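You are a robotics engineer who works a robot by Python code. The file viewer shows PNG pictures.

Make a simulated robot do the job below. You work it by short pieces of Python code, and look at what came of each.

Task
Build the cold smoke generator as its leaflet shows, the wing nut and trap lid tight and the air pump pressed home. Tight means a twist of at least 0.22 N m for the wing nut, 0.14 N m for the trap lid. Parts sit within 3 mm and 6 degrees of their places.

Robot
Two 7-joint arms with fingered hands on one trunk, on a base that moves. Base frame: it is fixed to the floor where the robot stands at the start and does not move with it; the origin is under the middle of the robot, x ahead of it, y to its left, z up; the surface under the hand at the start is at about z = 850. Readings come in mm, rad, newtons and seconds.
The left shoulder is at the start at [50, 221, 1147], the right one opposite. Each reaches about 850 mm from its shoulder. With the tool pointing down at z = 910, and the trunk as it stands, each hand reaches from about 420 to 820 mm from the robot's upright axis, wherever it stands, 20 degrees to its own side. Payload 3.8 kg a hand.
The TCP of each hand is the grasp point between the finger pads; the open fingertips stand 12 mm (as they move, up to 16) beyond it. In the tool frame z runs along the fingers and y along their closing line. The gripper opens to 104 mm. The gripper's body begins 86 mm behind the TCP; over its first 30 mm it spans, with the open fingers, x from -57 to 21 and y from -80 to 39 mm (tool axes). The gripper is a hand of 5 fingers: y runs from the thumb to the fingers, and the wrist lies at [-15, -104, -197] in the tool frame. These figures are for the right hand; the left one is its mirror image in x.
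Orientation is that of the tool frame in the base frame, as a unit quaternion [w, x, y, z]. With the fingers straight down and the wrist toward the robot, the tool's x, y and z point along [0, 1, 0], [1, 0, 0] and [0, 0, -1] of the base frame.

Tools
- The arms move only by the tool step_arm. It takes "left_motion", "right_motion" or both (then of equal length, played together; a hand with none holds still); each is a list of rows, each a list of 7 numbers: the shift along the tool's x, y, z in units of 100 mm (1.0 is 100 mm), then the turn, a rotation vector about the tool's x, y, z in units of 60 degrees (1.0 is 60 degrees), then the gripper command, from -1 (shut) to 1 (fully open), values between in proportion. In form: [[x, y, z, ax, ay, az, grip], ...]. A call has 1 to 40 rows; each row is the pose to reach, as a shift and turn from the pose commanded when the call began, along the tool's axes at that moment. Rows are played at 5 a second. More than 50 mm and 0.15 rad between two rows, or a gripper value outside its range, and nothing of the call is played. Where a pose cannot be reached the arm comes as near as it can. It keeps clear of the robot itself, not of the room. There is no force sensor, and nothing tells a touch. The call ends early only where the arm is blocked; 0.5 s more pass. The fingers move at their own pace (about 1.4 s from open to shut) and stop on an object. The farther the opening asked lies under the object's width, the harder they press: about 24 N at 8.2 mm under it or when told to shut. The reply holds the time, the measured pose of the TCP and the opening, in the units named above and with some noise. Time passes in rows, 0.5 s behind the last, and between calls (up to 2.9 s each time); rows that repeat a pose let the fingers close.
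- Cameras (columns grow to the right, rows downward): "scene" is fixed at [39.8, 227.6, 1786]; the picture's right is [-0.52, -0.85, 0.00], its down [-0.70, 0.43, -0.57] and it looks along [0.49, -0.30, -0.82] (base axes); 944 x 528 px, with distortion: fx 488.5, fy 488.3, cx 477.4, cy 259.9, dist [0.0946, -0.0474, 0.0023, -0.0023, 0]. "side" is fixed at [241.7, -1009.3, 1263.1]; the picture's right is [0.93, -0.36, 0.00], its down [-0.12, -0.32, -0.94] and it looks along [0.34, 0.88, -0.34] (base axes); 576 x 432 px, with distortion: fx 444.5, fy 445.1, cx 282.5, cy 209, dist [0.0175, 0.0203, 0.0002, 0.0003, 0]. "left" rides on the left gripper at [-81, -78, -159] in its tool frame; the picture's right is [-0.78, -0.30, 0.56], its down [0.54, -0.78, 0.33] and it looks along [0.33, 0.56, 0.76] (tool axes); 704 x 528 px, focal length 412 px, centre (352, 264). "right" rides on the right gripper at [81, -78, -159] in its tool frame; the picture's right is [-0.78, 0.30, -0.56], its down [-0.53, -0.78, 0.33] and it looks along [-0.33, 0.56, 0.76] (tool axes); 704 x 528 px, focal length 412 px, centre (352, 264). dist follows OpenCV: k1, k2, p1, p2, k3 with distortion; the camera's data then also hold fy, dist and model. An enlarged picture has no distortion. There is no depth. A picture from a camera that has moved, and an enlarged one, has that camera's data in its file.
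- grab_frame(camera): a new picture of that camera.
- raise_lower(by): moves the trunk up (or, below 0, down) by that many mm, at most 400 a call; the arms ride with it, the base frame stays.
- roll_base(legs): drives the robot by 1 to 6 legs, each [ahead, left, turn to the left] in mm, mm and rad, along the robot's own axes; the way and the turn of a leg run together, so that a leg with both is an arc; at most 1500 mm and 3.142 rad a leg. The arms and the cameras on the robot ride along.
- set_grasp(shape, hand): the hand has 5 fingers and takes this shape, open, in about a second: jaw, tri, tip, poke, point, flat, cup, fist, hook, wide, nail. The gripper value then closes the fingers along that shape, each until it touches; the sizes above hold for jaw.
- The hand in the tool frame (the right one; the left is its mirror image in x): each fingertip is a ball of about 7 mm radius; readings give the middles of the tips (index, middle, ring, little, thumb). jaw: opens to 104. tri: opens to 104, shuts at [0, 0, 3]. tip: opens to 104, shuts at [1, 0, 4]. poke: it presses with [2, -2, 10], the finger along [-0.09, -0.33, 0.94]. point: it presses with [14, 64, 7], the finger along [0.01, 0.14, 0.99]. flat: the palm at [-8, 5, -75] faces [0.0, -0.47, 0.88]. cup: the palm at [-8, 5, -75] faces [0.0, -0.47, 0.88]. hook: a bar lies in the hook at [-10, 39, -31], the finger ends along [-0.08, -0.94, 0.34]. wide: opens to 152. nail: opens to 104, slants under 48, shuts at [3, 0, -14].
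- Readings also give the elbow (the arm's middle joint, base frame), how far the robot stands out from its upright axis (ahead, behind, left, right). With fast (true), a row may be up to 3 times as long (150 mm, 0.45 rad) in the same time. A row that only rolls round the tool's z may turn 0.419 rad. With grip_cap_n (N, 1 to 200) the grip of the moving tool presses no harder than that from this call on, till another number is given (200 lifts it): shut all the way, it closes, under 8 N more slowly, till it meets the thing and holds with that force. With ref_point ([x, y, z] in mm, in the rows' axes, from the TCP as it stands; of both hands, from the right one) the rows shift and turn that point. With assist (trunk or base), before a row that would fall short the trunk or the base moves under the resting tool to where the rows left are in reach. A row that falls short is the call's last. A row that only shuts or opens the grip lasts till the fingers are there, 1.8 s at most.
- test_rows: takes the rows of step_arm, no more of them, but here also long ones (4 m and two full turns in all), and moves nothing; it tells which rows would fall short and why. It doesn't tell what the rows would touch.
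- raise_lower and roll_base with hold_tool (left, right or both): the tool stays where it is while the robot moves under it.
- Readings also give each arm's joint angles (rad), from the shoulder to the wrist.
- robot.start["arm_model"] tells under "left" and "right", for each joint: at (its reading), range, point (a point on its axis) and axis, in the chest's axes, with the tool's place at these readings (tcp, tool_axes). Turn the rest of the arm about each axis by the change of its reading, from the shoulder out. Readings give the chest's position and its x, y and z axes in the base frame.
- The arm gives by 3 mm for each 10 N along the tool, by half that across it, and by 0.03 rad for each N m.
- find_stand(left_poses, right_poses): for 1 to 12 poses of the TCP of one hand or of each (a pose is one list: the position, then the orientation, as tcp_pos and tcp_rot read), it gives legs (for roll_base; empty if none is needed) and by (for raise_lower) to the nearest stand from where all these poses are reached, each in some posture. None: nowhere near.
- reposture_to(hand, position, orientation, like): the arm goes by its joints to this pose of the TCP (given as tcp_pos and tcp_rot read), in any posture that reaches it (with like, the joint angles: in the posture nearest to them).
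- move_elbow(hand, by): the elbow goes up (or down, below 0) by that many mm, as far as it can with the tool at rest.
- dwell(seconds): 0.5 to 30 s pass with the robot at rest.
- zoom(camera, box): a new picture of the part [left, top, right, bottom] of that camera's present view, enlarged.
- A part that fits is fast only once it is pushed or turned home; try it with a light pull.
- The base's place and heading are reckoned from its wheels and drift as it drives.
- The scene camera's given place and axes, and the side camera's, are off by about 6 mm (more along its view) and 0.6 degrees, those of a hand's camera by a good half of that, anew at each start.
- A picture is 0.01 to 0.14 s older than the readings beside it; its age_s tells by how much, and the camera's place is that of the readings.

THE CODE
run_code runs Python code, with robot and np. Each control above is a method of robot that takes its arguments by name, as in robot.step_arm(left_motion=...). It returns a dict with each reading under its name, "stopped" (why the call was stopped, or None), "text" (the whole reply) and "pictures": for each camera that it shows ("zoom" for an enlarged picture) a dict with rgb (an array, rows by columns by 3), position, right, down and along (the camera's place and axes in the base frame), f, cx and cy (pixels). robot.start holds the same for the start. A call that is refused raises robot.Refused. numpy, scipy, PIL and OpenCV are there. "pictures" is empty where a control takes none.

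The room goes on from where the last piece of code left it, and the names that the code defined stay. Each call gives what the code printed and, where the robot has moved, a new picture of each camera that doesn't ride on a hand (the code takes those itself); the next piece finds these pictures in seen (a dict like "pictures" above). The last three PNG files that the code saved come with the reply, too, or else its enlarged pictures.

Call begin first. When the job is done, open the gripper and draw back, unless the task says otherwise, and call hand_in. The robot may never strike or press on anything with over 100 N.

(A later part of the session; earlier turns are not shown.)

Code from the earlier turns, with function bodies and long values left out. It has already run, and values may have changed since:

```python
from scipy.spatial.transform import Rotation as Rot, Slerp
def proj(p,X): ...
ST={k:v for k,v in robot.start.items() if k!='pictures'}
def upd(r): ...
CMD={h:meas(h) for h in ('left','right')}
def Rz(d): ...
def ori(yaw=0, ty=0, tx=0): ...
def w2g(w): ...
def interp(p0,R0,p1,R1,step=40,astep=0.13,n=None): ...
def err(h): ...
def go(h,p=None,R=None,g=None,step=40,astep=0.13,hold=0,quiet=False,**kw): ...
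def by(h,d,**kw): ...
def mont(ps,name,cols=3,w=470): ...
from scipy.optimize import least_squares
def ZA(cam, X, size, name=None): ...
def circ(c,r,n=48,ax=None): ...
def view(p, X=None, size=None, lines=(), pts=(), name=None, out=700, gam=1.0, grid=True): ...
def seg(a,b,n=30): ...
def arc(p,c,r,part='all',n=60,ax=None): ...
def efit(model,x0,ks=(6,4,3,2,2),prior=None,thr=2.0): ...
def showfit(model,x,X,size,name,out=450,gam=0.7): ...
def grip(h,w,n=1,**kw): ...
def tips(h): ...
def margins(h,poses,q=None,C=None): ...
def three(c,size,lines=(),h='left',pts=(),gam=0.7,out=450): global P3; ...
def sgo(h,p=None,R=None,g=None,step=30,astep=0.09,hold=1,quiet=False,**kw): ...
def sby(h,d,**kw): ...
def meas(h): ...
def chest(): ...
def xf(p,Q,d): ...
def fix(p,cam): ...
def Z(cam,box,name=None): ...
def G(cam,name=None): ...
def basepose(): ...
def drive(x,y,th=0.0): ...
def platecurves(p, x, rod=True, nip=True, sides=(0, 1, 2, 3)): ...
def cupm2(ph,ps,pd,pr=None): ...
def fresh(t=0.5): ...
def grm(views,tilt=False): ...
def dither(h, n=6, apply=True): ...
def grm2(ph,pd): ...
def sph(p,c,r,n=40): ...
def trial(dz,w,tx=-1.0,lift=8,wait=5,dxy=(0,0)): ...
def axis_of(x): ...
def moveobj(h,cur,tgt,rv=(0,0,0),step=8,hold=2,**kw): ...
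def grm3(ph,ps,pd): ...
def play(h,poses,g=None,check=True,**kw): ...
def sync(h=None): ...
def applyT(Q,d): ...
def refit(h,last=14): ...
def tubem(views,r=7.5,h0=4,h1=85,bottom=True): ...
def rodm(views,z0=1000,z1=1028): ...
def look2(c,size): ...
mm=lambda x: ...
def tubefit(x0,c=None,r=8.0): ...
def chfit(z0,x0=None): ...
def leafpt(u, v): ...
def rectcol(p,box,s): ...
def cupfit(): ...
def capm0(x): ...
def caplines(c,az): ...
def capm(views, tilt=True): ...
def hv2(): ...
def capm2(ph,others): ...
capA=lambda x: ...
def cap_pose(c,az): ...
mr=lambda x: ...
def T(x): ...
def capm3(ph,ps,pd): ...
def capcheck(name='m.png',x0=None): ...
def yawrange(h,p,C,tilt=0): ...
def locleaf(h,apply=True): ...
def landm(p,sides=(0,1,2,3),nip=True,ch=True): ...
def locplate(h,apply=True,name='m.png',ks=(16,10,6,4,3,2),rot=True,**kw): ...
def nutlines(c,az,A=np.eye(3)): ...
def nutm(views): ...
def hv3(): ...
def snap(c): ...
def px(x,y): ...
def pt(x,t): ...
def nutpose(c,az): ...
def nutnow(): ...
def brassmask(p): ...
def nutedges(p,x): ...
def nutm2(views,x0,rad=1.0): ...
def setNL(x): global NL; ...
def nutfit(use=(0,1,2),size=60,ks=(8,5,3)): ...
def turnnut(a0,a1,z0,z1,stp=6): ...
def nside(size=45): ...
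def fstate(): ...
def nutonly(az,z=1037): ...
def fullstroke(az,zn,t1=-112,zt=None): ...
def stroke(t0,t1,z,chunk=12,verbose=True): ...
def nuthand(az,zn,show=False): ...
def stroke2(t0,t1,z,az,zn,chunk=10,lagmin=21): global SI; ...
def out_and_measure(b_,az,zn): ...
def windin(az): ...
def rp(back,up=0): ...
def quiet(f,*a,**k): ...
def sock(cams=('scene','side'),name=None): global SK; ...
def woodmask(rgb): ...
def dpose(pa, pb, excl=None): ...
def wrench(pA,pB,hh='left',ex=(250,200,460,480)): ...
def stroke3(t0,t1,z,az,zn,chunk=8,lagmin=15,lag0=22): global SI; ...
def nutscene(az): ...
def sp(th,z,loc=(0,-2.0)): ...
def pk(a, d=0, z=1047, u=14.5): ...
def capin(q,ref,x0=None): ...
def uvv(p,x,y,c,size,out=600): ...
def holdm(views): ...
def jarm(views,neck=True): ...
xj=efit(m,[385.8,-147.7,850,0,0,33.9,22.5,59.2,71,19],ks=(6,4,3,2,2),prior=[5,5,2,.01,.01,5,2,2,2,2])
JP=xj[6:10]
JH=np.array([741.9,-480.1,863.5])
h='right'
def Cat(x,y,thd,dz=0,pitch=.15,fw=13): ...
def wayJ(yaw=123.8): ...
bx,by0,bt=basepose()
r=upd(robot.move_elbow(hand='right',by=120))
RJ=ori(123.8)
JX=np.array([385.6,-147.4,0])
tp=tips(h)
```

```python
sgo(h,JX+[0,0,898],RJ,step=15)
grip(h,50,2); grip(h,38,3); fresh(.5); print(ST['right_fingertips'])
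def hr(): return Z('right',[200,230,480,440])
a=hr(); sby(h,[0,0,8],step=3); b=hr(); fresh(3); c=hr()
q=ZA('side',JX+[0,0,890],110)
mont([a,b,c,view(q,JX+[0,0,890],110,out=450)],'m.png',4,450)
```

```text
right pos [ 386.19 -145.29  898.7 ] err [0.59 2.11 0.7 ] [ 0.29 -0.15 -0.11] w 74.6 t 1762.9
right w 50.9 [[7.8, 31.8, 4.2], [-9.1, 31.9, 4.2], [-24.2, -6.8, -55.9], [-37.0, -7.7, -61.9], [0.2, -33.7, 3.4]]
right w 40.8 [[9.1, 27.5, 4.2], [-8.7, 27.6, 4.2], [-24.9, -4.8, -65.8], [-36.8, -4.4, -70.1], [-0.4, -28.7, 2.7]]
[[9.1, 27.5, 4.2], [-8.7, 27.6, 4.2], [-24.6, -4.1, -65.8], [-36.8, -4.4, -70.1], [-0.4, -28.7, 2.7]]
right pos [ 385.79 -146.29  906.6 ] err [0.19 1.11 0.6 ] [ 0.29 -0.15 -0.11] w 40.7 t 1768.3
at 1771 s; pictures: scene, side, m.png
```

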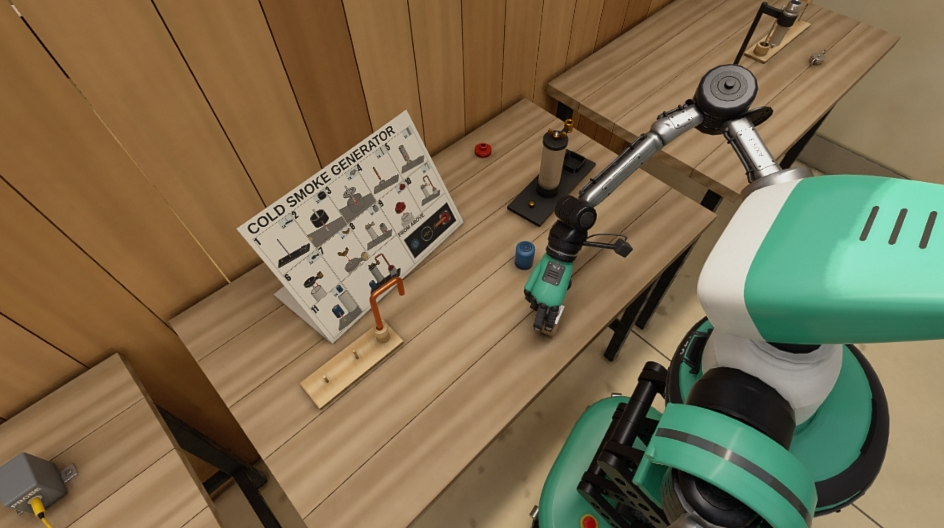

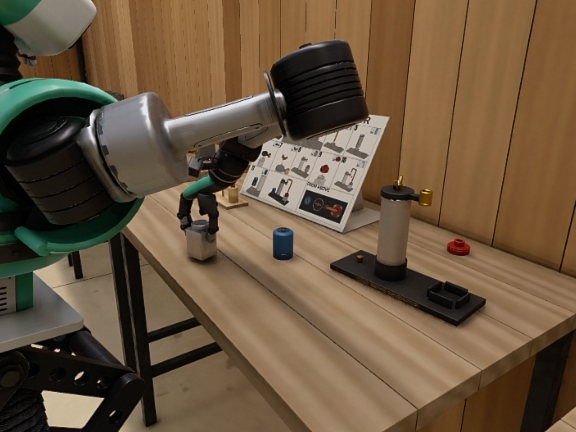

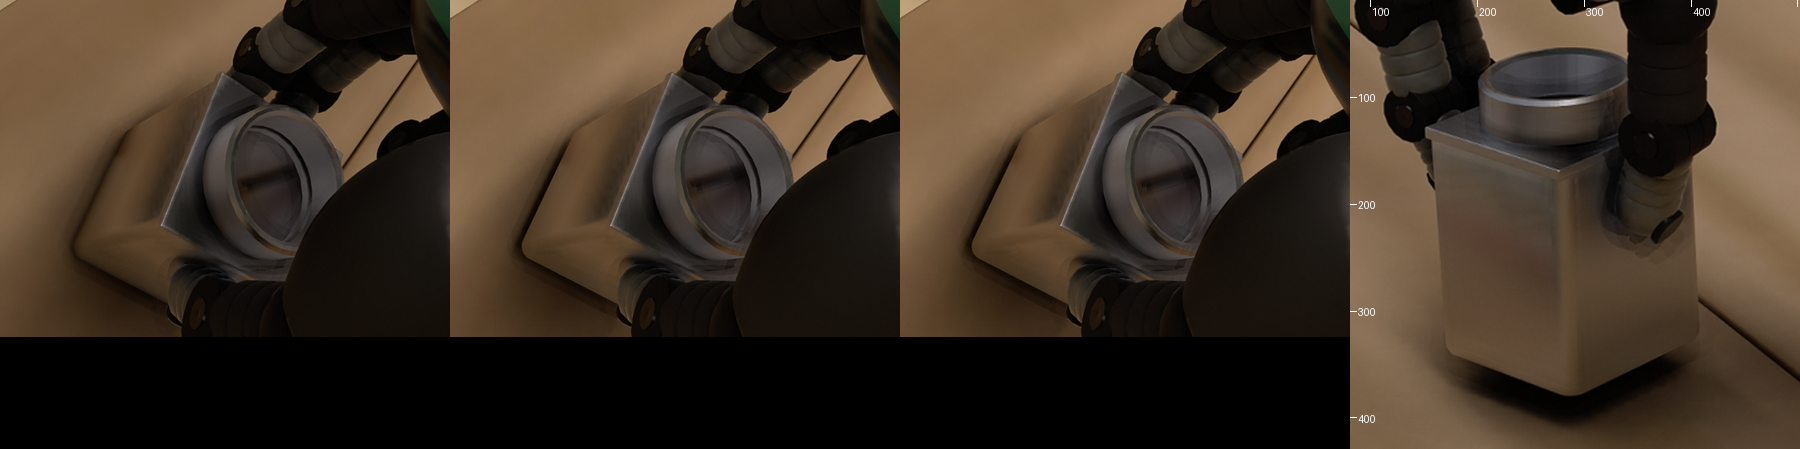

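```python
sby(h,[0,0,104],step=20,quiet=True)
sgo(h,[520,-240,1010],ori(90),step=25,quiet=True); print(ST['right_elbow']); a=hr()
sgo(h,[600,-500,990],ori(45),step=25,quiet=True); print(ST['right_elbow'])
sgo(h,[735,-530,960],ori(21.5),step=25); print(ST['right_elbow']); b=hr()
sgo(h,[741.9,-480.1,940],ori(21.5),step=12); print(ST['right_elbow']); c=hr()
jc=np.array([741.9,-480.1,892])
mont(three(jc+[0,0,20],130,h=h,out=600)+[a,b,c],'m.png',3,600)
```

```text
[405.4, -646.4, 1227.3]
[278.9, -738.4, 1060.6]
right pos [ 736.46 -528.94  960.5 ] err [1.46 1.06 0.5 ] [-0.22 -0.12 -0.29] w 40.5 t 1783.2
[347.5, -717.7, 1144.4]
right pos [ 741.48 -479.46  940.2 ] err [-0.42  0.64  0.2 ] [-0.22 -0.12 -0.29] w 41.5 t 1785.5
[368.8, -696.6, 1169.0]
at 1786 s; pictures: scene, side, m.png
```

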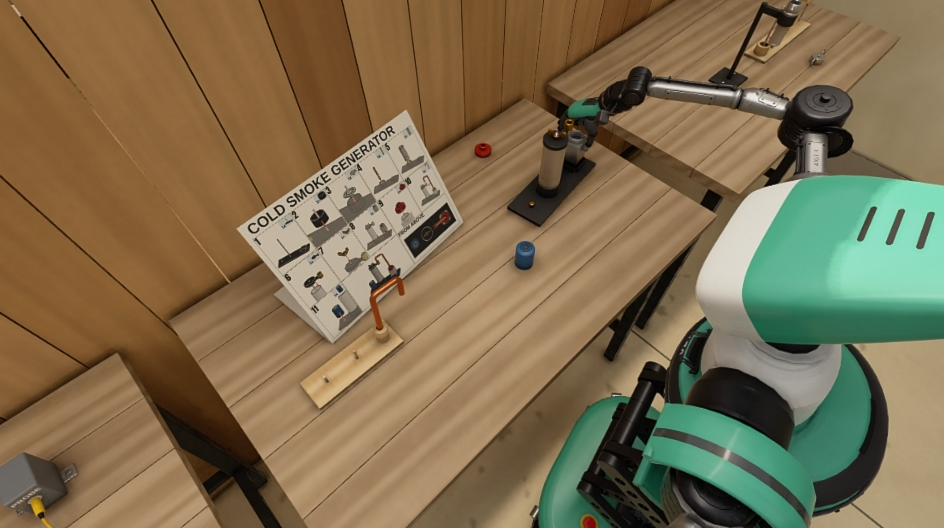

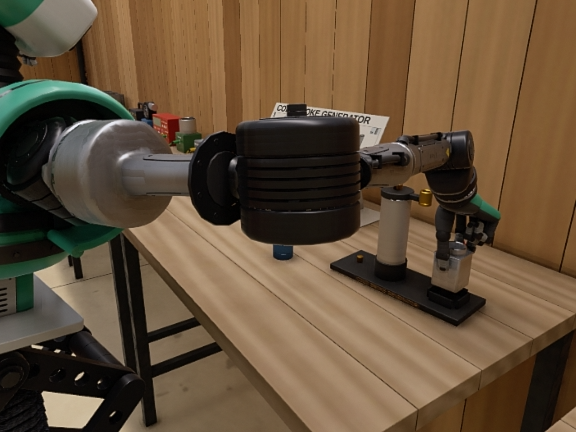

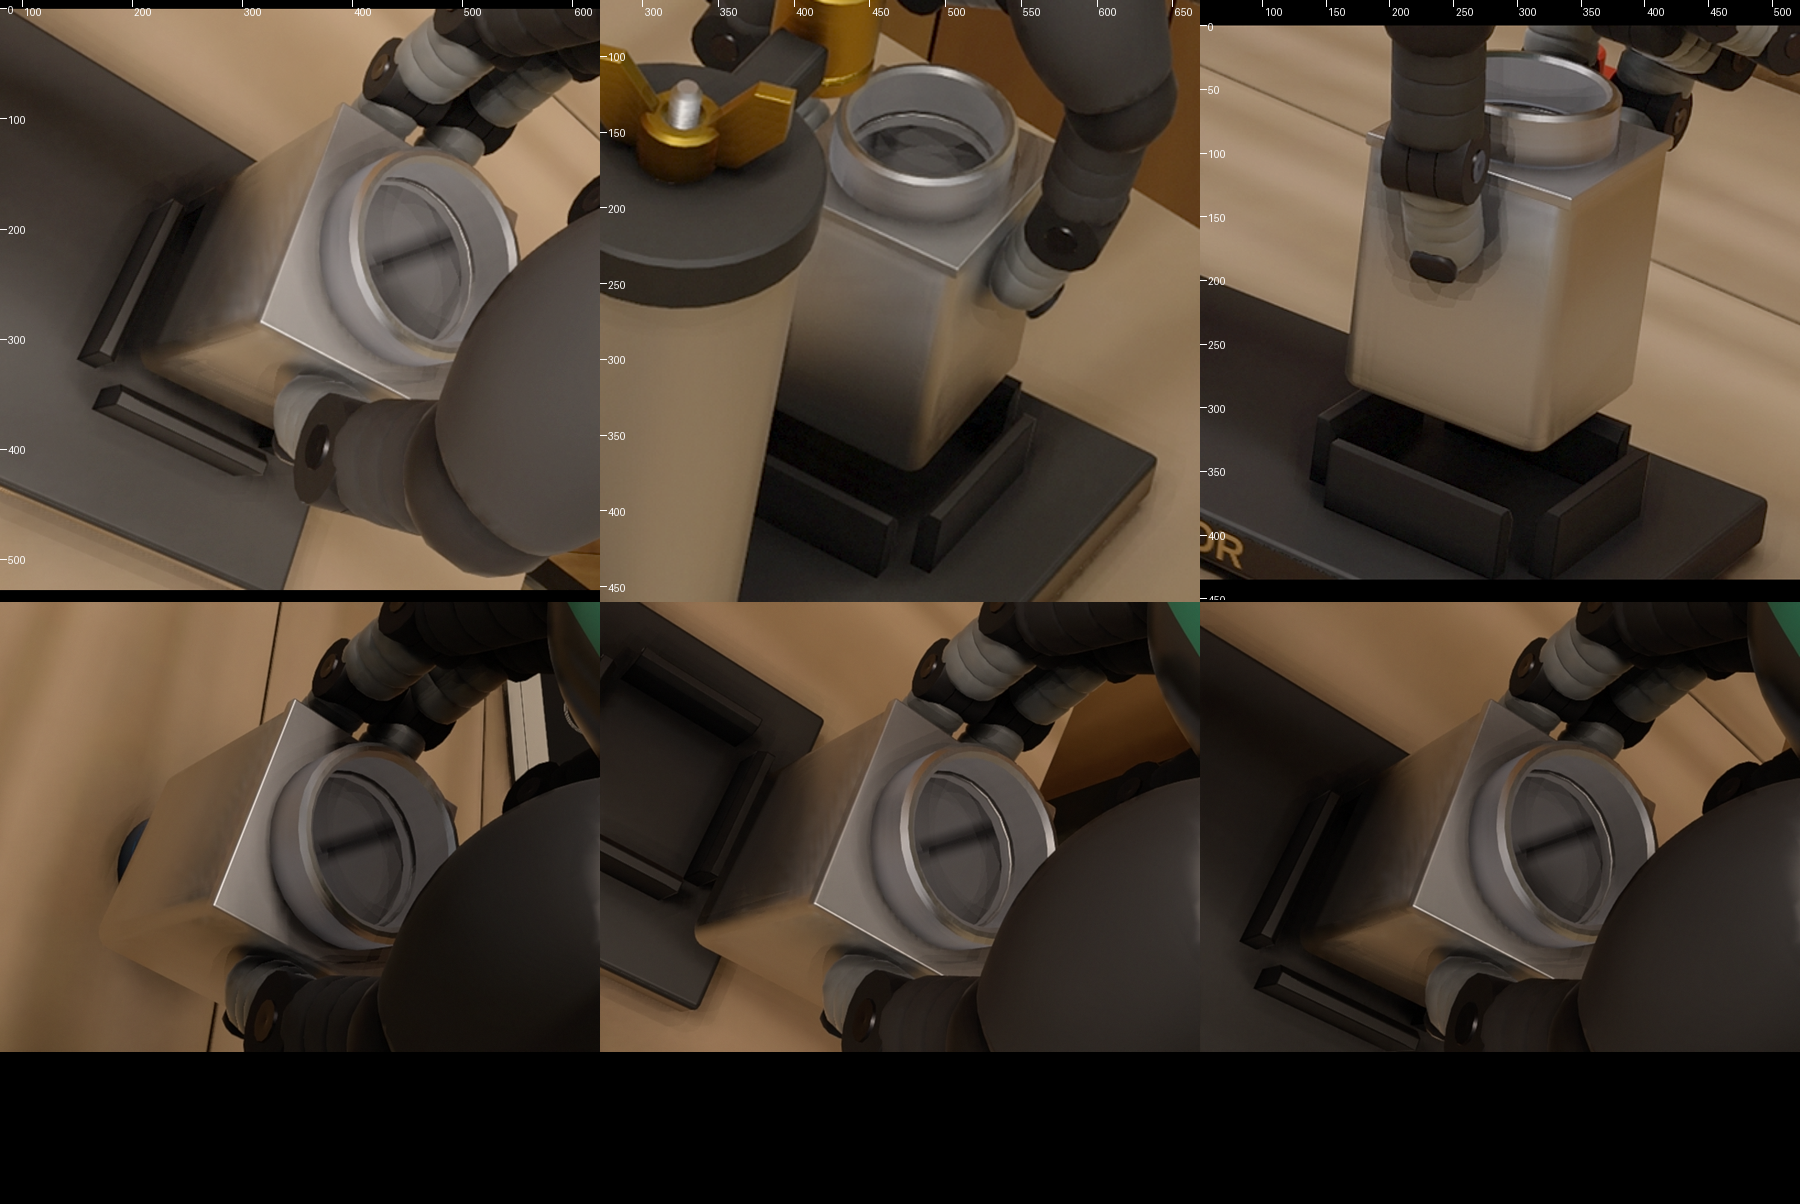

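```python
def jarfit(x0,name='m.png'):
    c=np.array(x0[:3])+[0,0,25]; V=look2(c,130); m=jarm(V)
    x=efit(m,x0,ks=(8,6,4,3,2,2),prior=[5,5,5,10,10,10]); showfit(m,x,c,120,name,out=600,gam=.6); return x
x=jarfit([741.9,-480.1,892,0,0,21.5])
```

```text
fit [ 742.89 -479.25  890.63   -1.12   -0.53   21.49] med res 0.39 n 161
at 1786 s; pictures: m.png
```

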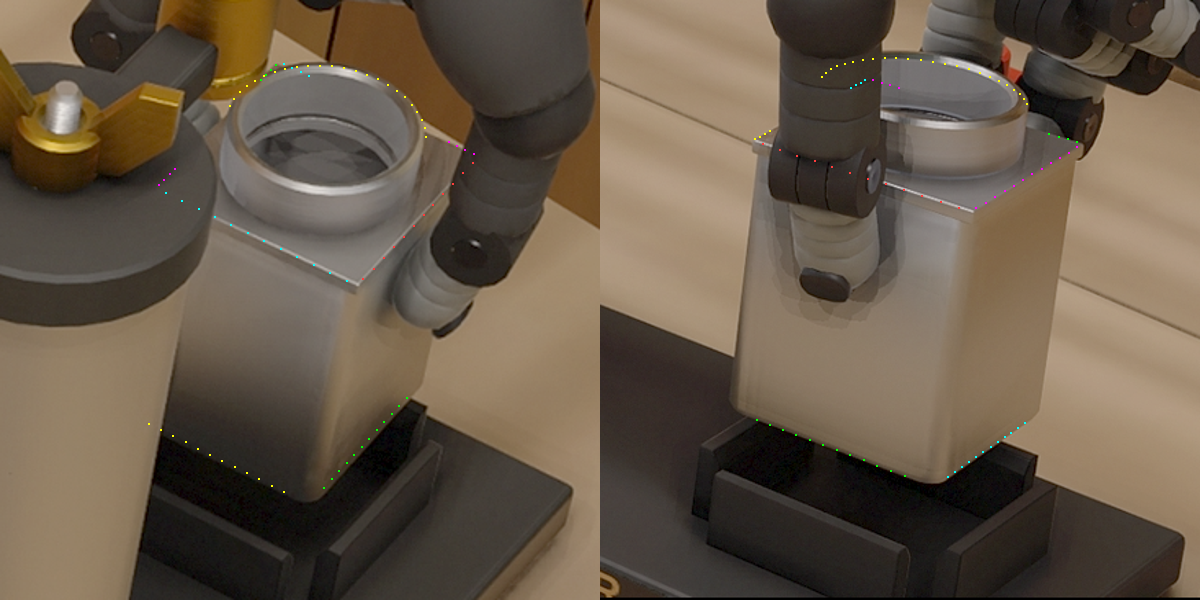

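```python
moveobj(h,x[:3],[741.9,-480.1,882],(-x[3],-x[4],0),step=4)
x=jarfit([741.9,-480.1,882,0,0,21.5],'m1.png')
moveobj(h,x[:3],[741.9,-480.1,880],(0,0,0),step=2,hold=1); z0=CMD[h][0][2]
for dz in (4,8,12,15.5,17.5):
    go(h,np.r_[CMD[h][0][:2],z0-dz],step=2,hold=1)
    if err(h)[0][2]>2.6: break
mont(three(JH+[0,0,35],130,h=h,out=600),'m.png',3,600)
```

```text
Traceback (most recent call last):
  File "code170", line 2, in <module>
    x=jarfit([741.9,-480.1,882,0,0,21.5],'m1.png')
  File "code169", line 3, in jarfit
    x=efit(m,x0,ks=(8,6,4,3,2,2),prior=[5,5,5,10,10,10]); showfit(m,x,c,120,name,out=600,gam=.6); return x
  File "code16", line 27, in efit
    s=least_squares(f,x,loss='cauchy',f_scale=max(0.5,k/4)); x=s.x
  File "code16", line 24, in f
    r=[(((proj(p,P)-e)*n).sum(1))[ok] for (p,P),(e,n,ok) in zip(model(x),E)]
          ~~~~~~~~~^~
ValueError: operands could not be broadcast together with shapes (4,2) (12,2)
at 1787 s; pictures: scene, side, 2077_zoom.png, 2078_zoom.png
```

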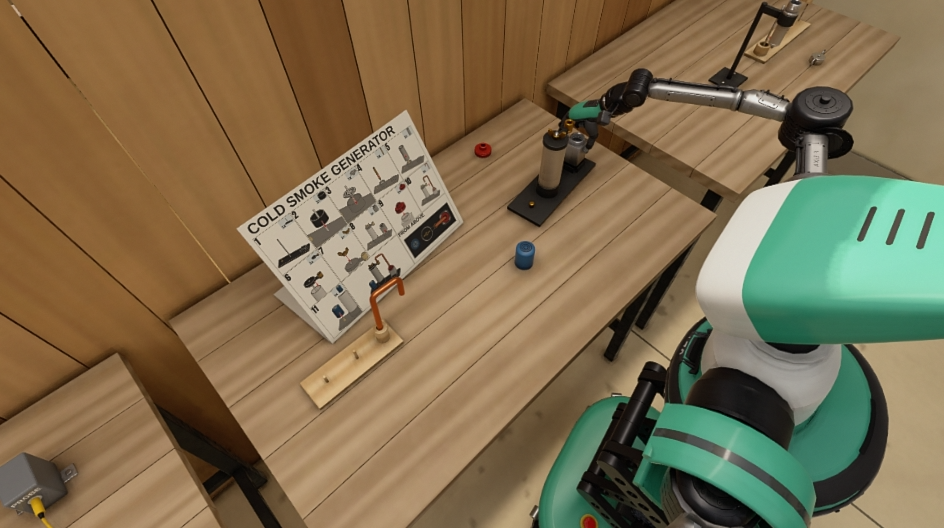

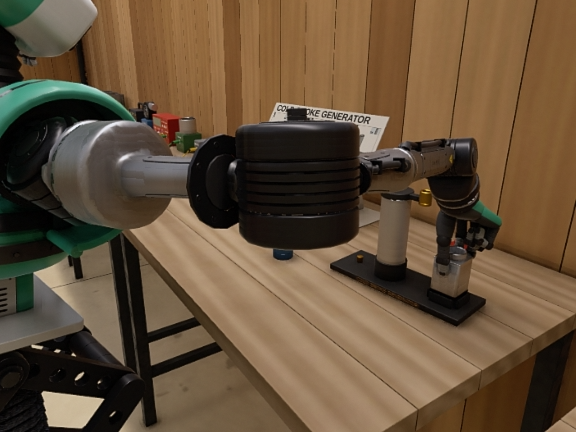

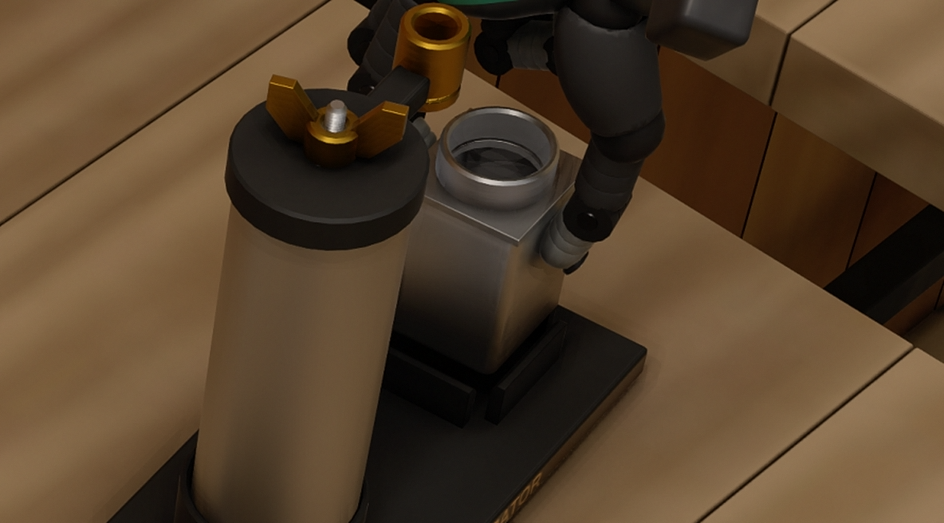

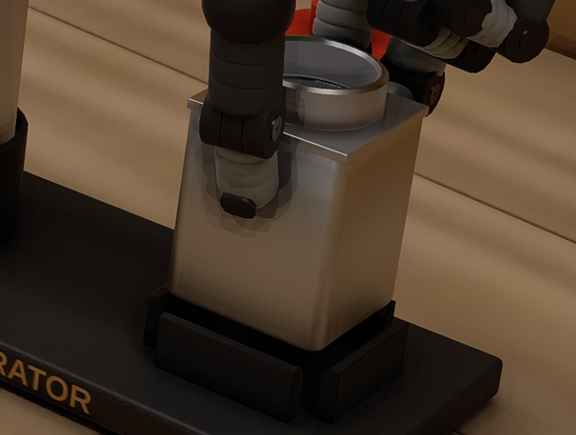

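```python
def jarm(views,x0,bottom=True):
    def m(x):
        A=Rot.from_rotvec(np.radians([x[3],x[4],0])).as_matrix(); c=np.array(x[:3]); B=A@Rz(x[5]); o=[]
        hs,zp,zn,rn=JP
        for p in views:
            cam=Rz(x0[5]).T@(np.array(p['position'])-np.array(x0[:3]))
            for k in range(4):
                Q=B@Rz(90*k); cm=Rz(90*k).T@cam; P=lambda a,b,z:c+Q@np.array([a,b,z])
                if cm[0]>hs-30:
                    o.append((p,seg(P(hs,-hs*.9,zp),P(hs,hs*.9,zp),12)))
                    if bottom: o.append((p,seg(P(hs-1,-hs*.7,0.3),P(hs-1,hs*.7,0.3),12)))
                else:
                    o.append((p,seg(P(hs,-hs*.95,zp),P(hs,-hs*.7,zp),4))); o.append((p,seg(P(hs,hs*.95,zp),P(hs,hs*.7,zp),4)))
            if p['position'][2]>1500: o.append((p,arc(p,c+A[:,2]*(zn-.5),rn,'back',ax=A,n=24)))
        return o
    return m
def jarfit(x0,name='m.png',bottom=True,prior=[5,5,5,10,10,10]):
    c=np.array(x0[:3])+[0,0,25]; V=look2(c,130); m=jarm(V,x0,bottom)
    x=efit(m,x0,ks=(8,6,4,3,2,2),prior=prior); showfit(m,x,c,120,name,out=600,gam=.6); return x
x=jarfit([741.9,-480.1,882,0,0,21.5],'m1.png')
moveobj(h,x[:3],[741.9,-480.1,880],(0,0,0),step=2,hold=1); z0=CMD[h][0][2]
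for dz in (4,8,12,15.5,17.5):
    go(h,np.r_[CMD[h][0][:2],z0-dz],step=2,hold=1)
    if err(h)[0][2]>2.6: break
mont(three(JH+[0,0,35],130,h=h,out=600),'m.png',3,600)
```

```text
fit [ 740.88 -481.03  883.01   -0.69    0.89   21.94] med res 0.49 n 144
right pos [ 742.48 -479.76  926.1 ] err [0.09 1.24 1.75] [ 0.09  0.03 -0.36] w 40.7 t 1789.1
right pos [ 742.17 -481.06  923.2 ] err [-0.21 -0.06  2.85] [ 0.09  0.03 -0.36] w 41.7 t 1790.0
at 1790 s; pictures: scene, side, m1.png, m.png
```

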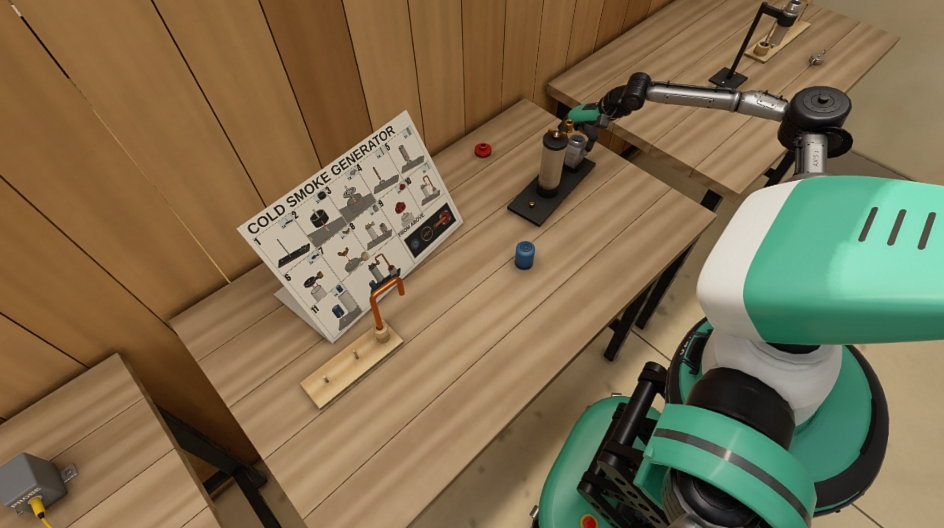

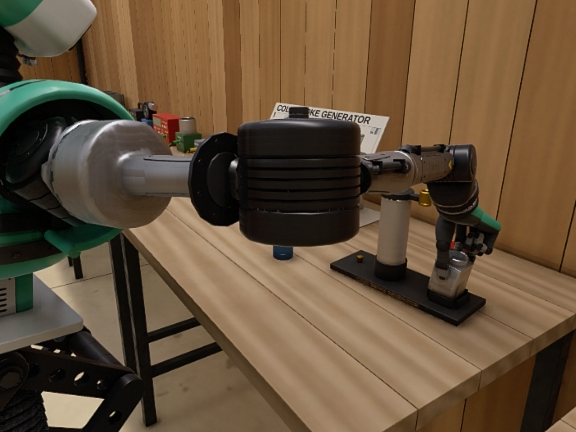

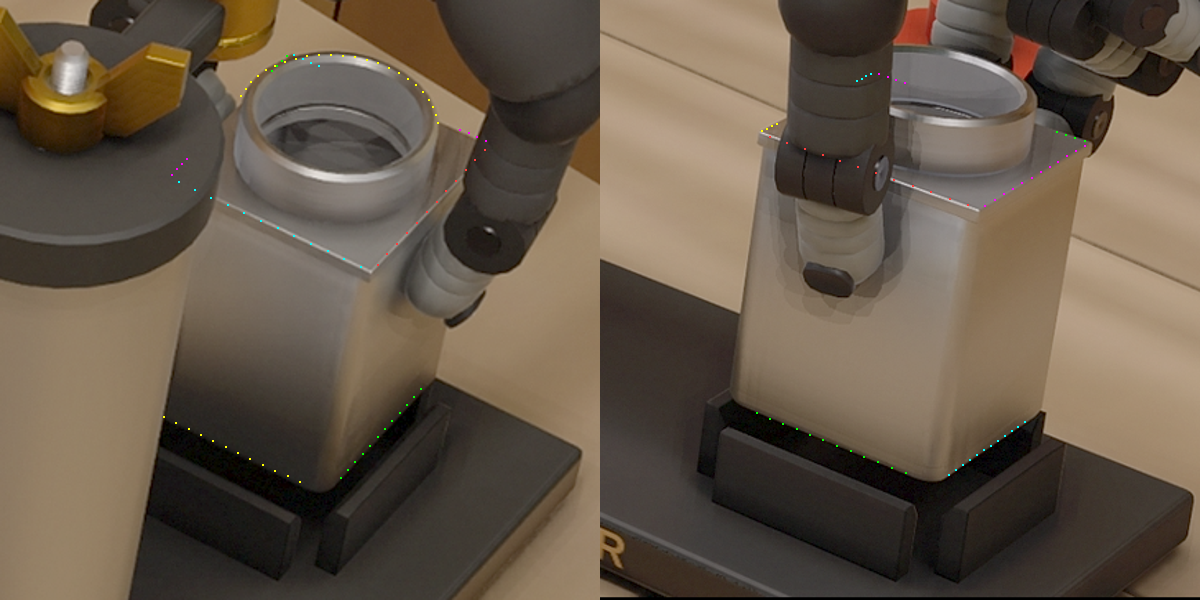

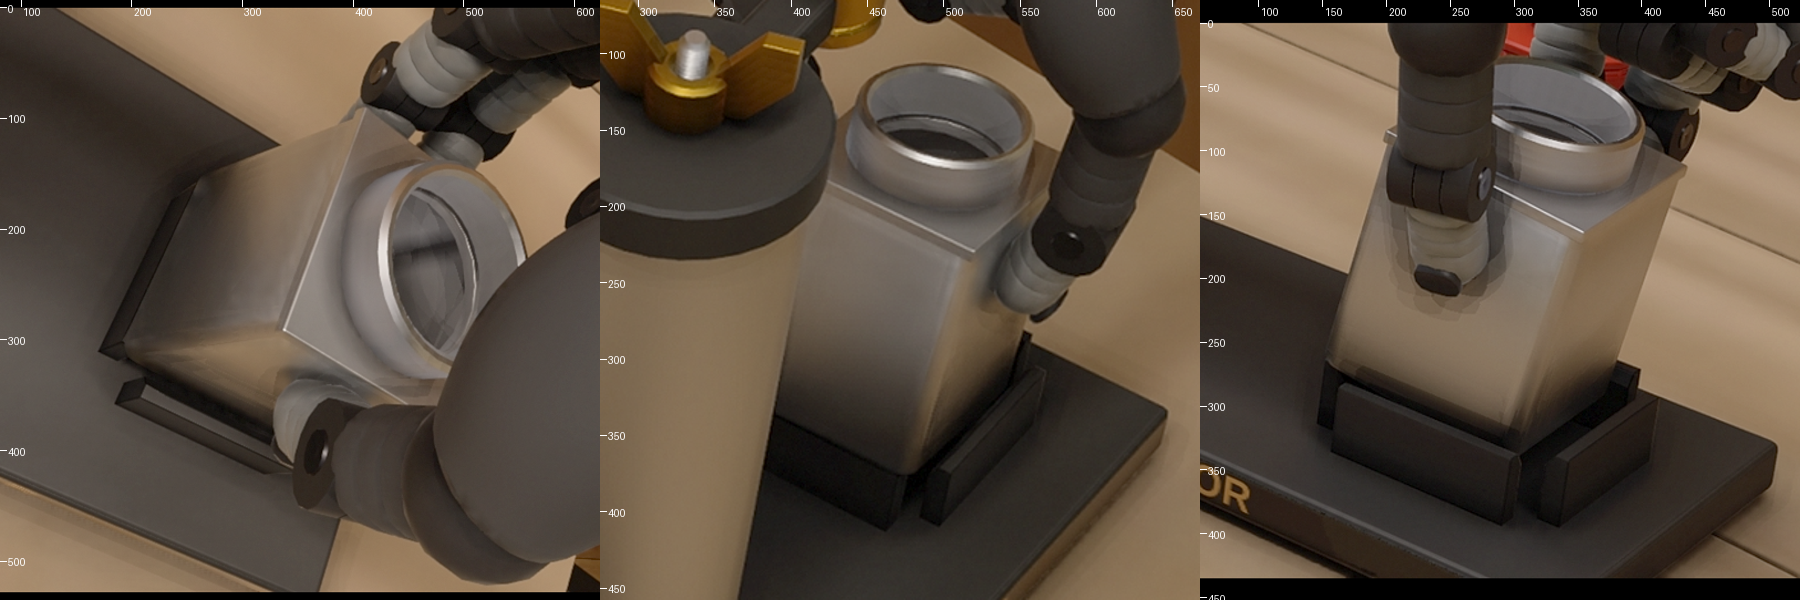

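```python
xt=jarfit([741,-476,877,11,4,21.5],'m1.png')
by(h,[0,0,18],step=3,hold=2); fresh(1.5)
x=jarfit(xt+[0,0,15.5,0,0,0],'m.png')
```

```text
fit [ 741.16 -471.48  876.43   12.53    4.08   28.08] med res 0.55 n 112
right pos [ 743.07 -480.46  937.9 ] err [ 0.69  0.53 -0.45] [ 0.06  0.19 -0.35] w 40.5 t 1791.9
fit [ 740.22 -471.62  889.96   10.93    5.11   30.22] med res 0.53 n 111
at 1793 s; pictures: scene, side, m1.png, m.png
```

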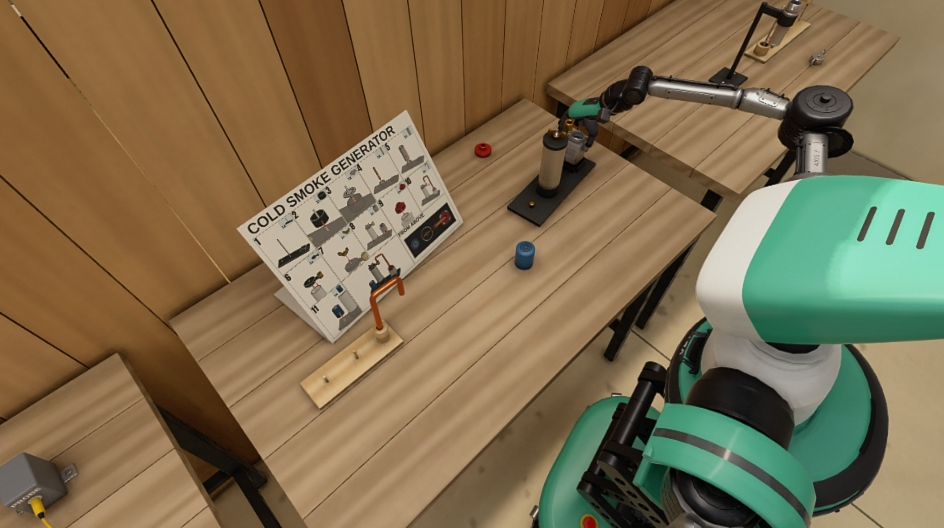

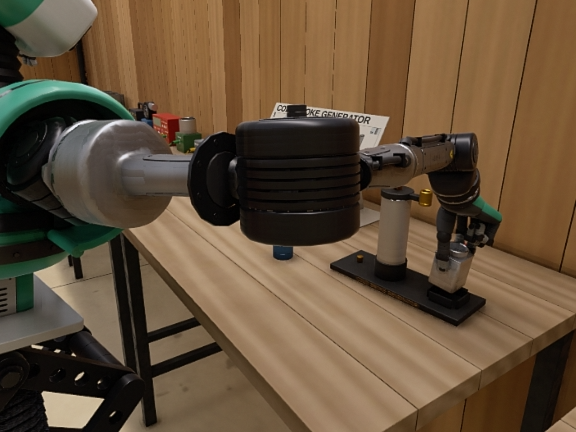

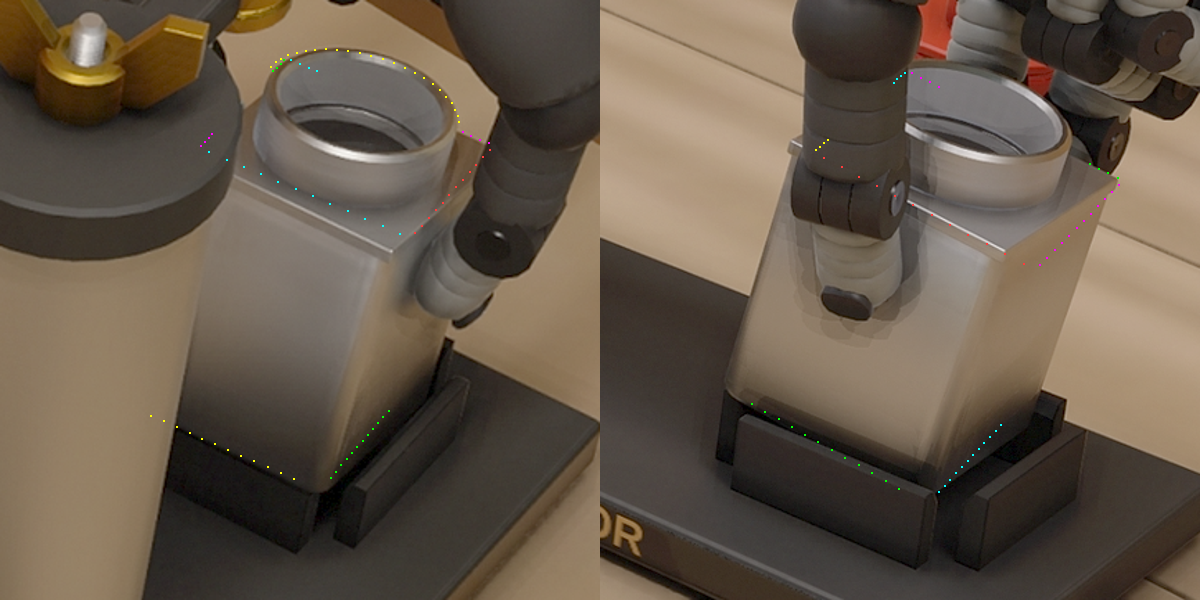

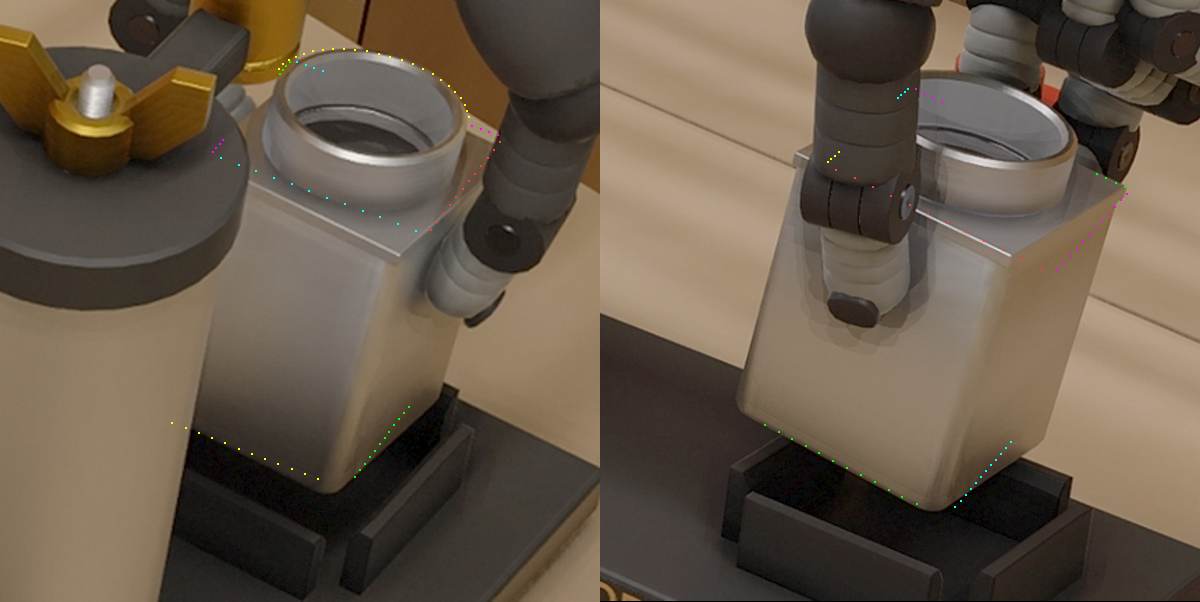

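```python
cJ=np.array(xt[:3])+[0,0,15.5+25]; V=look2(cJ,130)
obs=[(uvv(V[0],400,254,cJ,120),(-1,1)),(uvv(V[1],195,155,cJ,120),(-1,1)),(uvv(V[1],410,257,cJ,120),(-1,-1)),(uvv(V[1],526,186,cJ,120),(1,-1))]
def f(x):
    A=Rot.from_rotvec(np.radians([x[3],x[4],0])).as_matrix()@Rz(x[5]); r=[proj(o[0],x[:3]+A@[s[0]*JP[0],s[1]*JP[0],JP[1]])-o[1:] for o,s in obs]
    o=uvv(V[0],372,105,cJ,120); r.append(proj(o[0],x[:3]+A@[0,0,71.5])-o[1:]); return np.concatenate(r+[[(x[5]-21.5)]])
s=least_squares(f,[741,-474,890,8,3,21.5]); print(s.x,s.fun.round(1))
m=jarm(V,s.x); x=efit(m,s.x,ks=(4,3,2,2),prior=[3,3,3,5,5,2]); showfit(m,x,cJ,120,'m.png',out=600,gam=.6)
```

```text
[ 740.67 -473.84  889.98    6.57    2.02   21.19] [-0.   0.7 -0.1 -0.4  0.4  0.1 -0.1  0.1  0.1 -0.3 -0.3]
fit [ 739.95 -474.57  890.26    6.15    2.43   21.07] med res 0.25 n 136
at 1793 s; pictures: m.png
```

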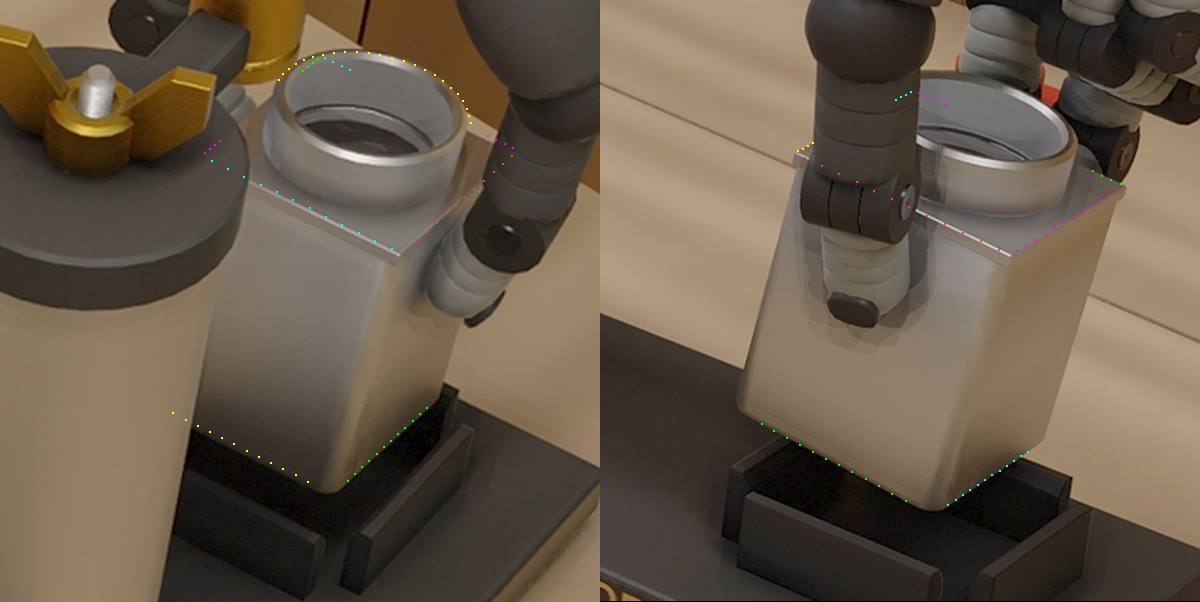

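```python
moveobj(h,x[:3],[741.9,-480.1,886],(-x[3],-x[4],0.4),step=4); fresh(1)
x=jarfit([741.9,-480.1,886,0,0,21.5],None,prior=[3,3,3,3,3,1])
moveobj(h,x[:3],[741.9,-480.1,881.5],(-x[3],-x[4],0),step=2); fresh(1)
x=jarfit([741.9,-480.1,881.5,0,0,21.5],'m1.png',prior=[3,3,3,3,3,1])
def sq(c,hs,az=21.5,n=14): 
    return np.vstack([seg(np.array(c)+Rz(az+90*k)@[hs,-hs,0],np.array(c)+Rz(az+90*k)@[hs,hs,0],n) for k in range(4)])
mont(three(JH+[0,0,18],80,lines=[sq(x[:3],21.7),sq([*JH[:2],879.4],28.5)],h=h,out=600,gam=.45),'m.png',3,600)
```

```text
fit [ 742.85 -479.52  886.62    0.11    0.02   21.67] med res 0.36 n 133
fit [ 742.44 -479.82  881.05   -0.44   -0.69   21.63] med res 0.3 n 135
at 1798 s; pictures: scene, side, m1.png, m.png
```

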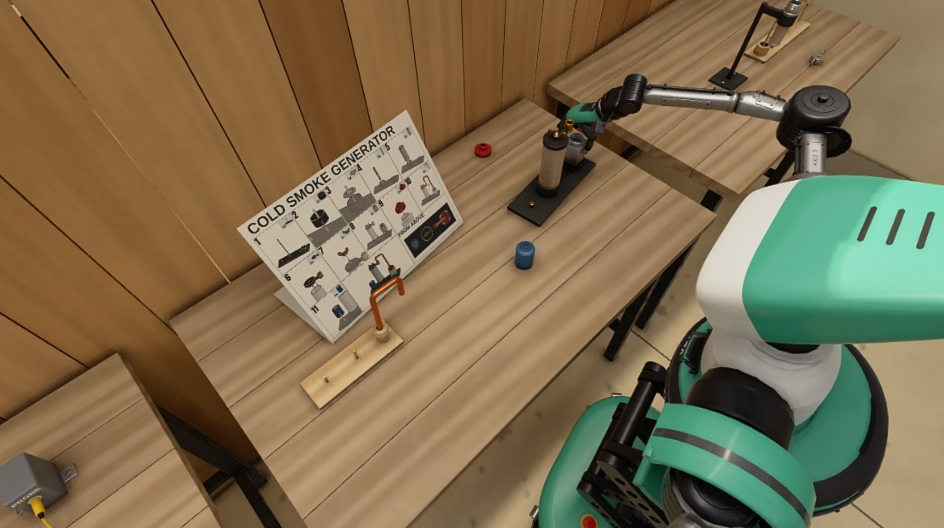

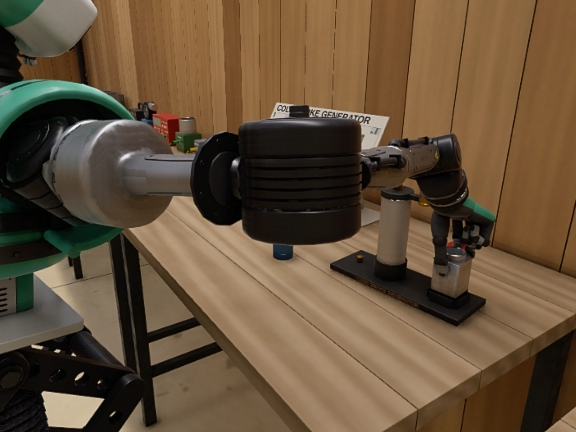

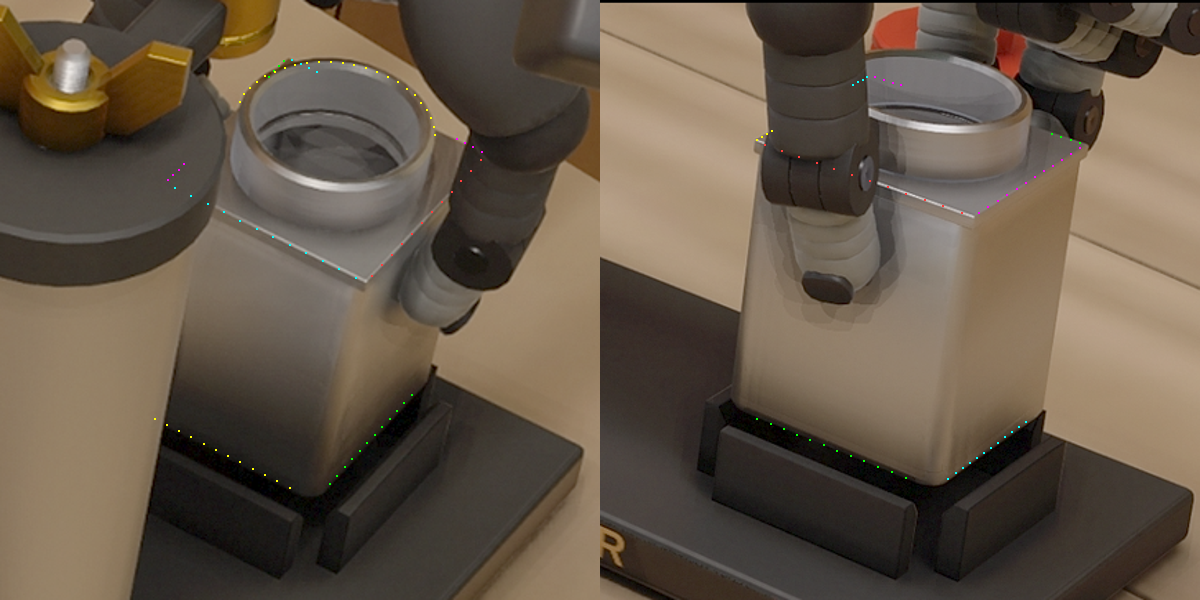

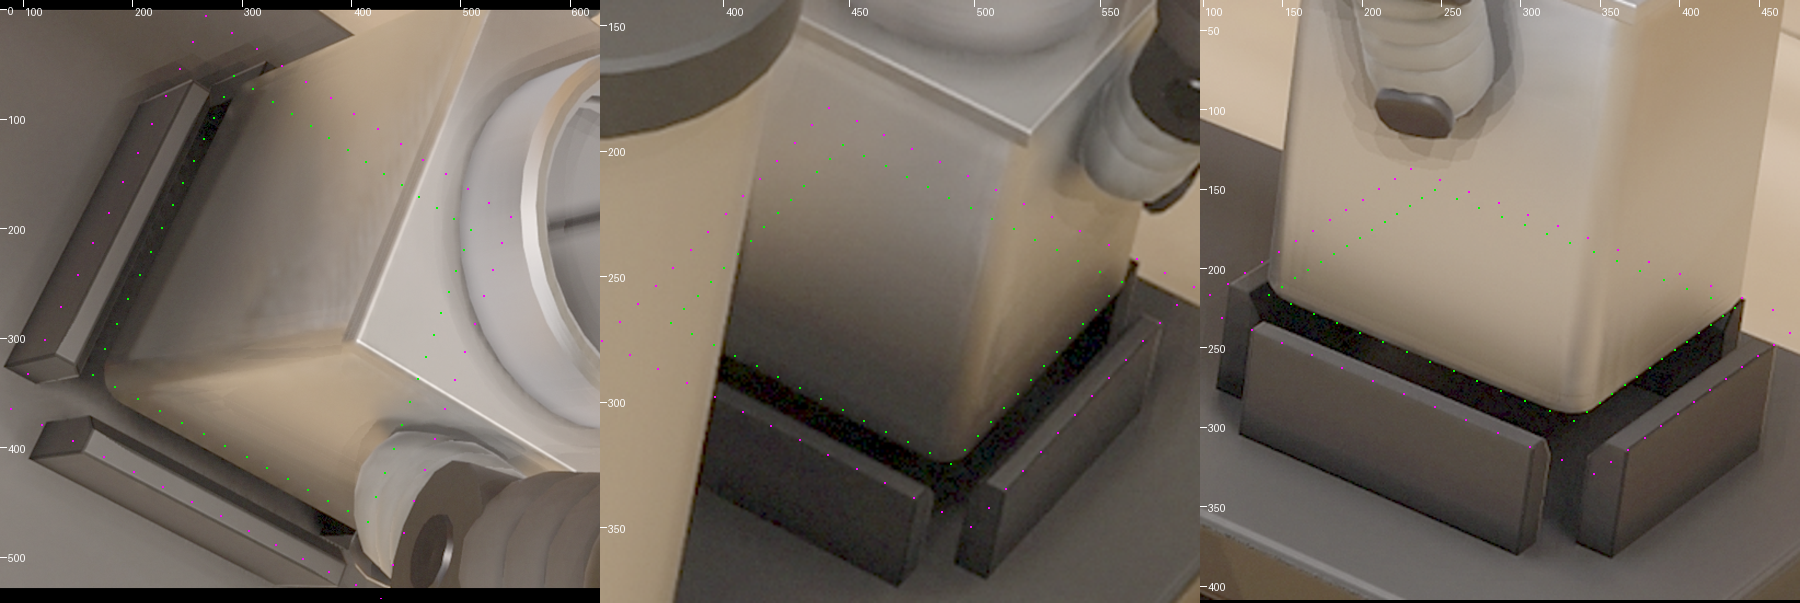

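```python
by(h,[-0.2,-0.9,0],hold=1,quiet=True); z0=CMD[h][0][2]; ims=[]
for dz in (2,4,6,8):
    go(h,np.r_[CMD[h][0][:2],z0-dz],step=1,hold=1)
    x=jarfit([741.9,-480.1,881-dz,0,0,21.5],None,bottom=False,prior=[3,3,3,2,2,1]); ims.append(view(ZA('side',JH+[0,0,30],110),JH+[0,0,30],110,out=450,gam=.55))
    if err(h)[0][2]>2.4 or x[2]>881-dz+1.3: break
mont(ims,'m.png',4,450)
```

```text
right pos [ 741.67 -481.26  926.7 ] err [ 0.51  1.51 -0.71] [ 0.38  0.02 -0.33] w 40.8 t 1799.5
fit [ 743.55 -482.71  879.13   -1.3    -1.76   21.49] med res 0.49 n 92
right pos [ 743.17 -483.26  925.4 ] err [ 2.   -0.49 -0.01] [ 0.38  0.02 -0.33] w 40.8 t 1800.2
fit [ 743.57 -483.21  876.39   -1.97   -1.29   21.43] med res 0.33 n 89
right pos [ 741.27 -481.16  924.5 ] err [0.11 1.61 1.09] [ 0.38  0.02 -0.33] w 40.6 t 1801.2
fit [ 743.24 -482.66  874.74   -1.87   -1.19   21.4 ] med res 0.35 n 87
right pos [ 741.87 -481.66  921.8 ] err [0.7  1.11 0.39] [ 0.38  0.02 -0.33] w 40.7 t 1801.9
fit [ 743.54 -483.19  872.45   -1.77   -1.23   20.93] med res 0.3 n 90
at 1802 s; pictures: scene, side, m.png
```

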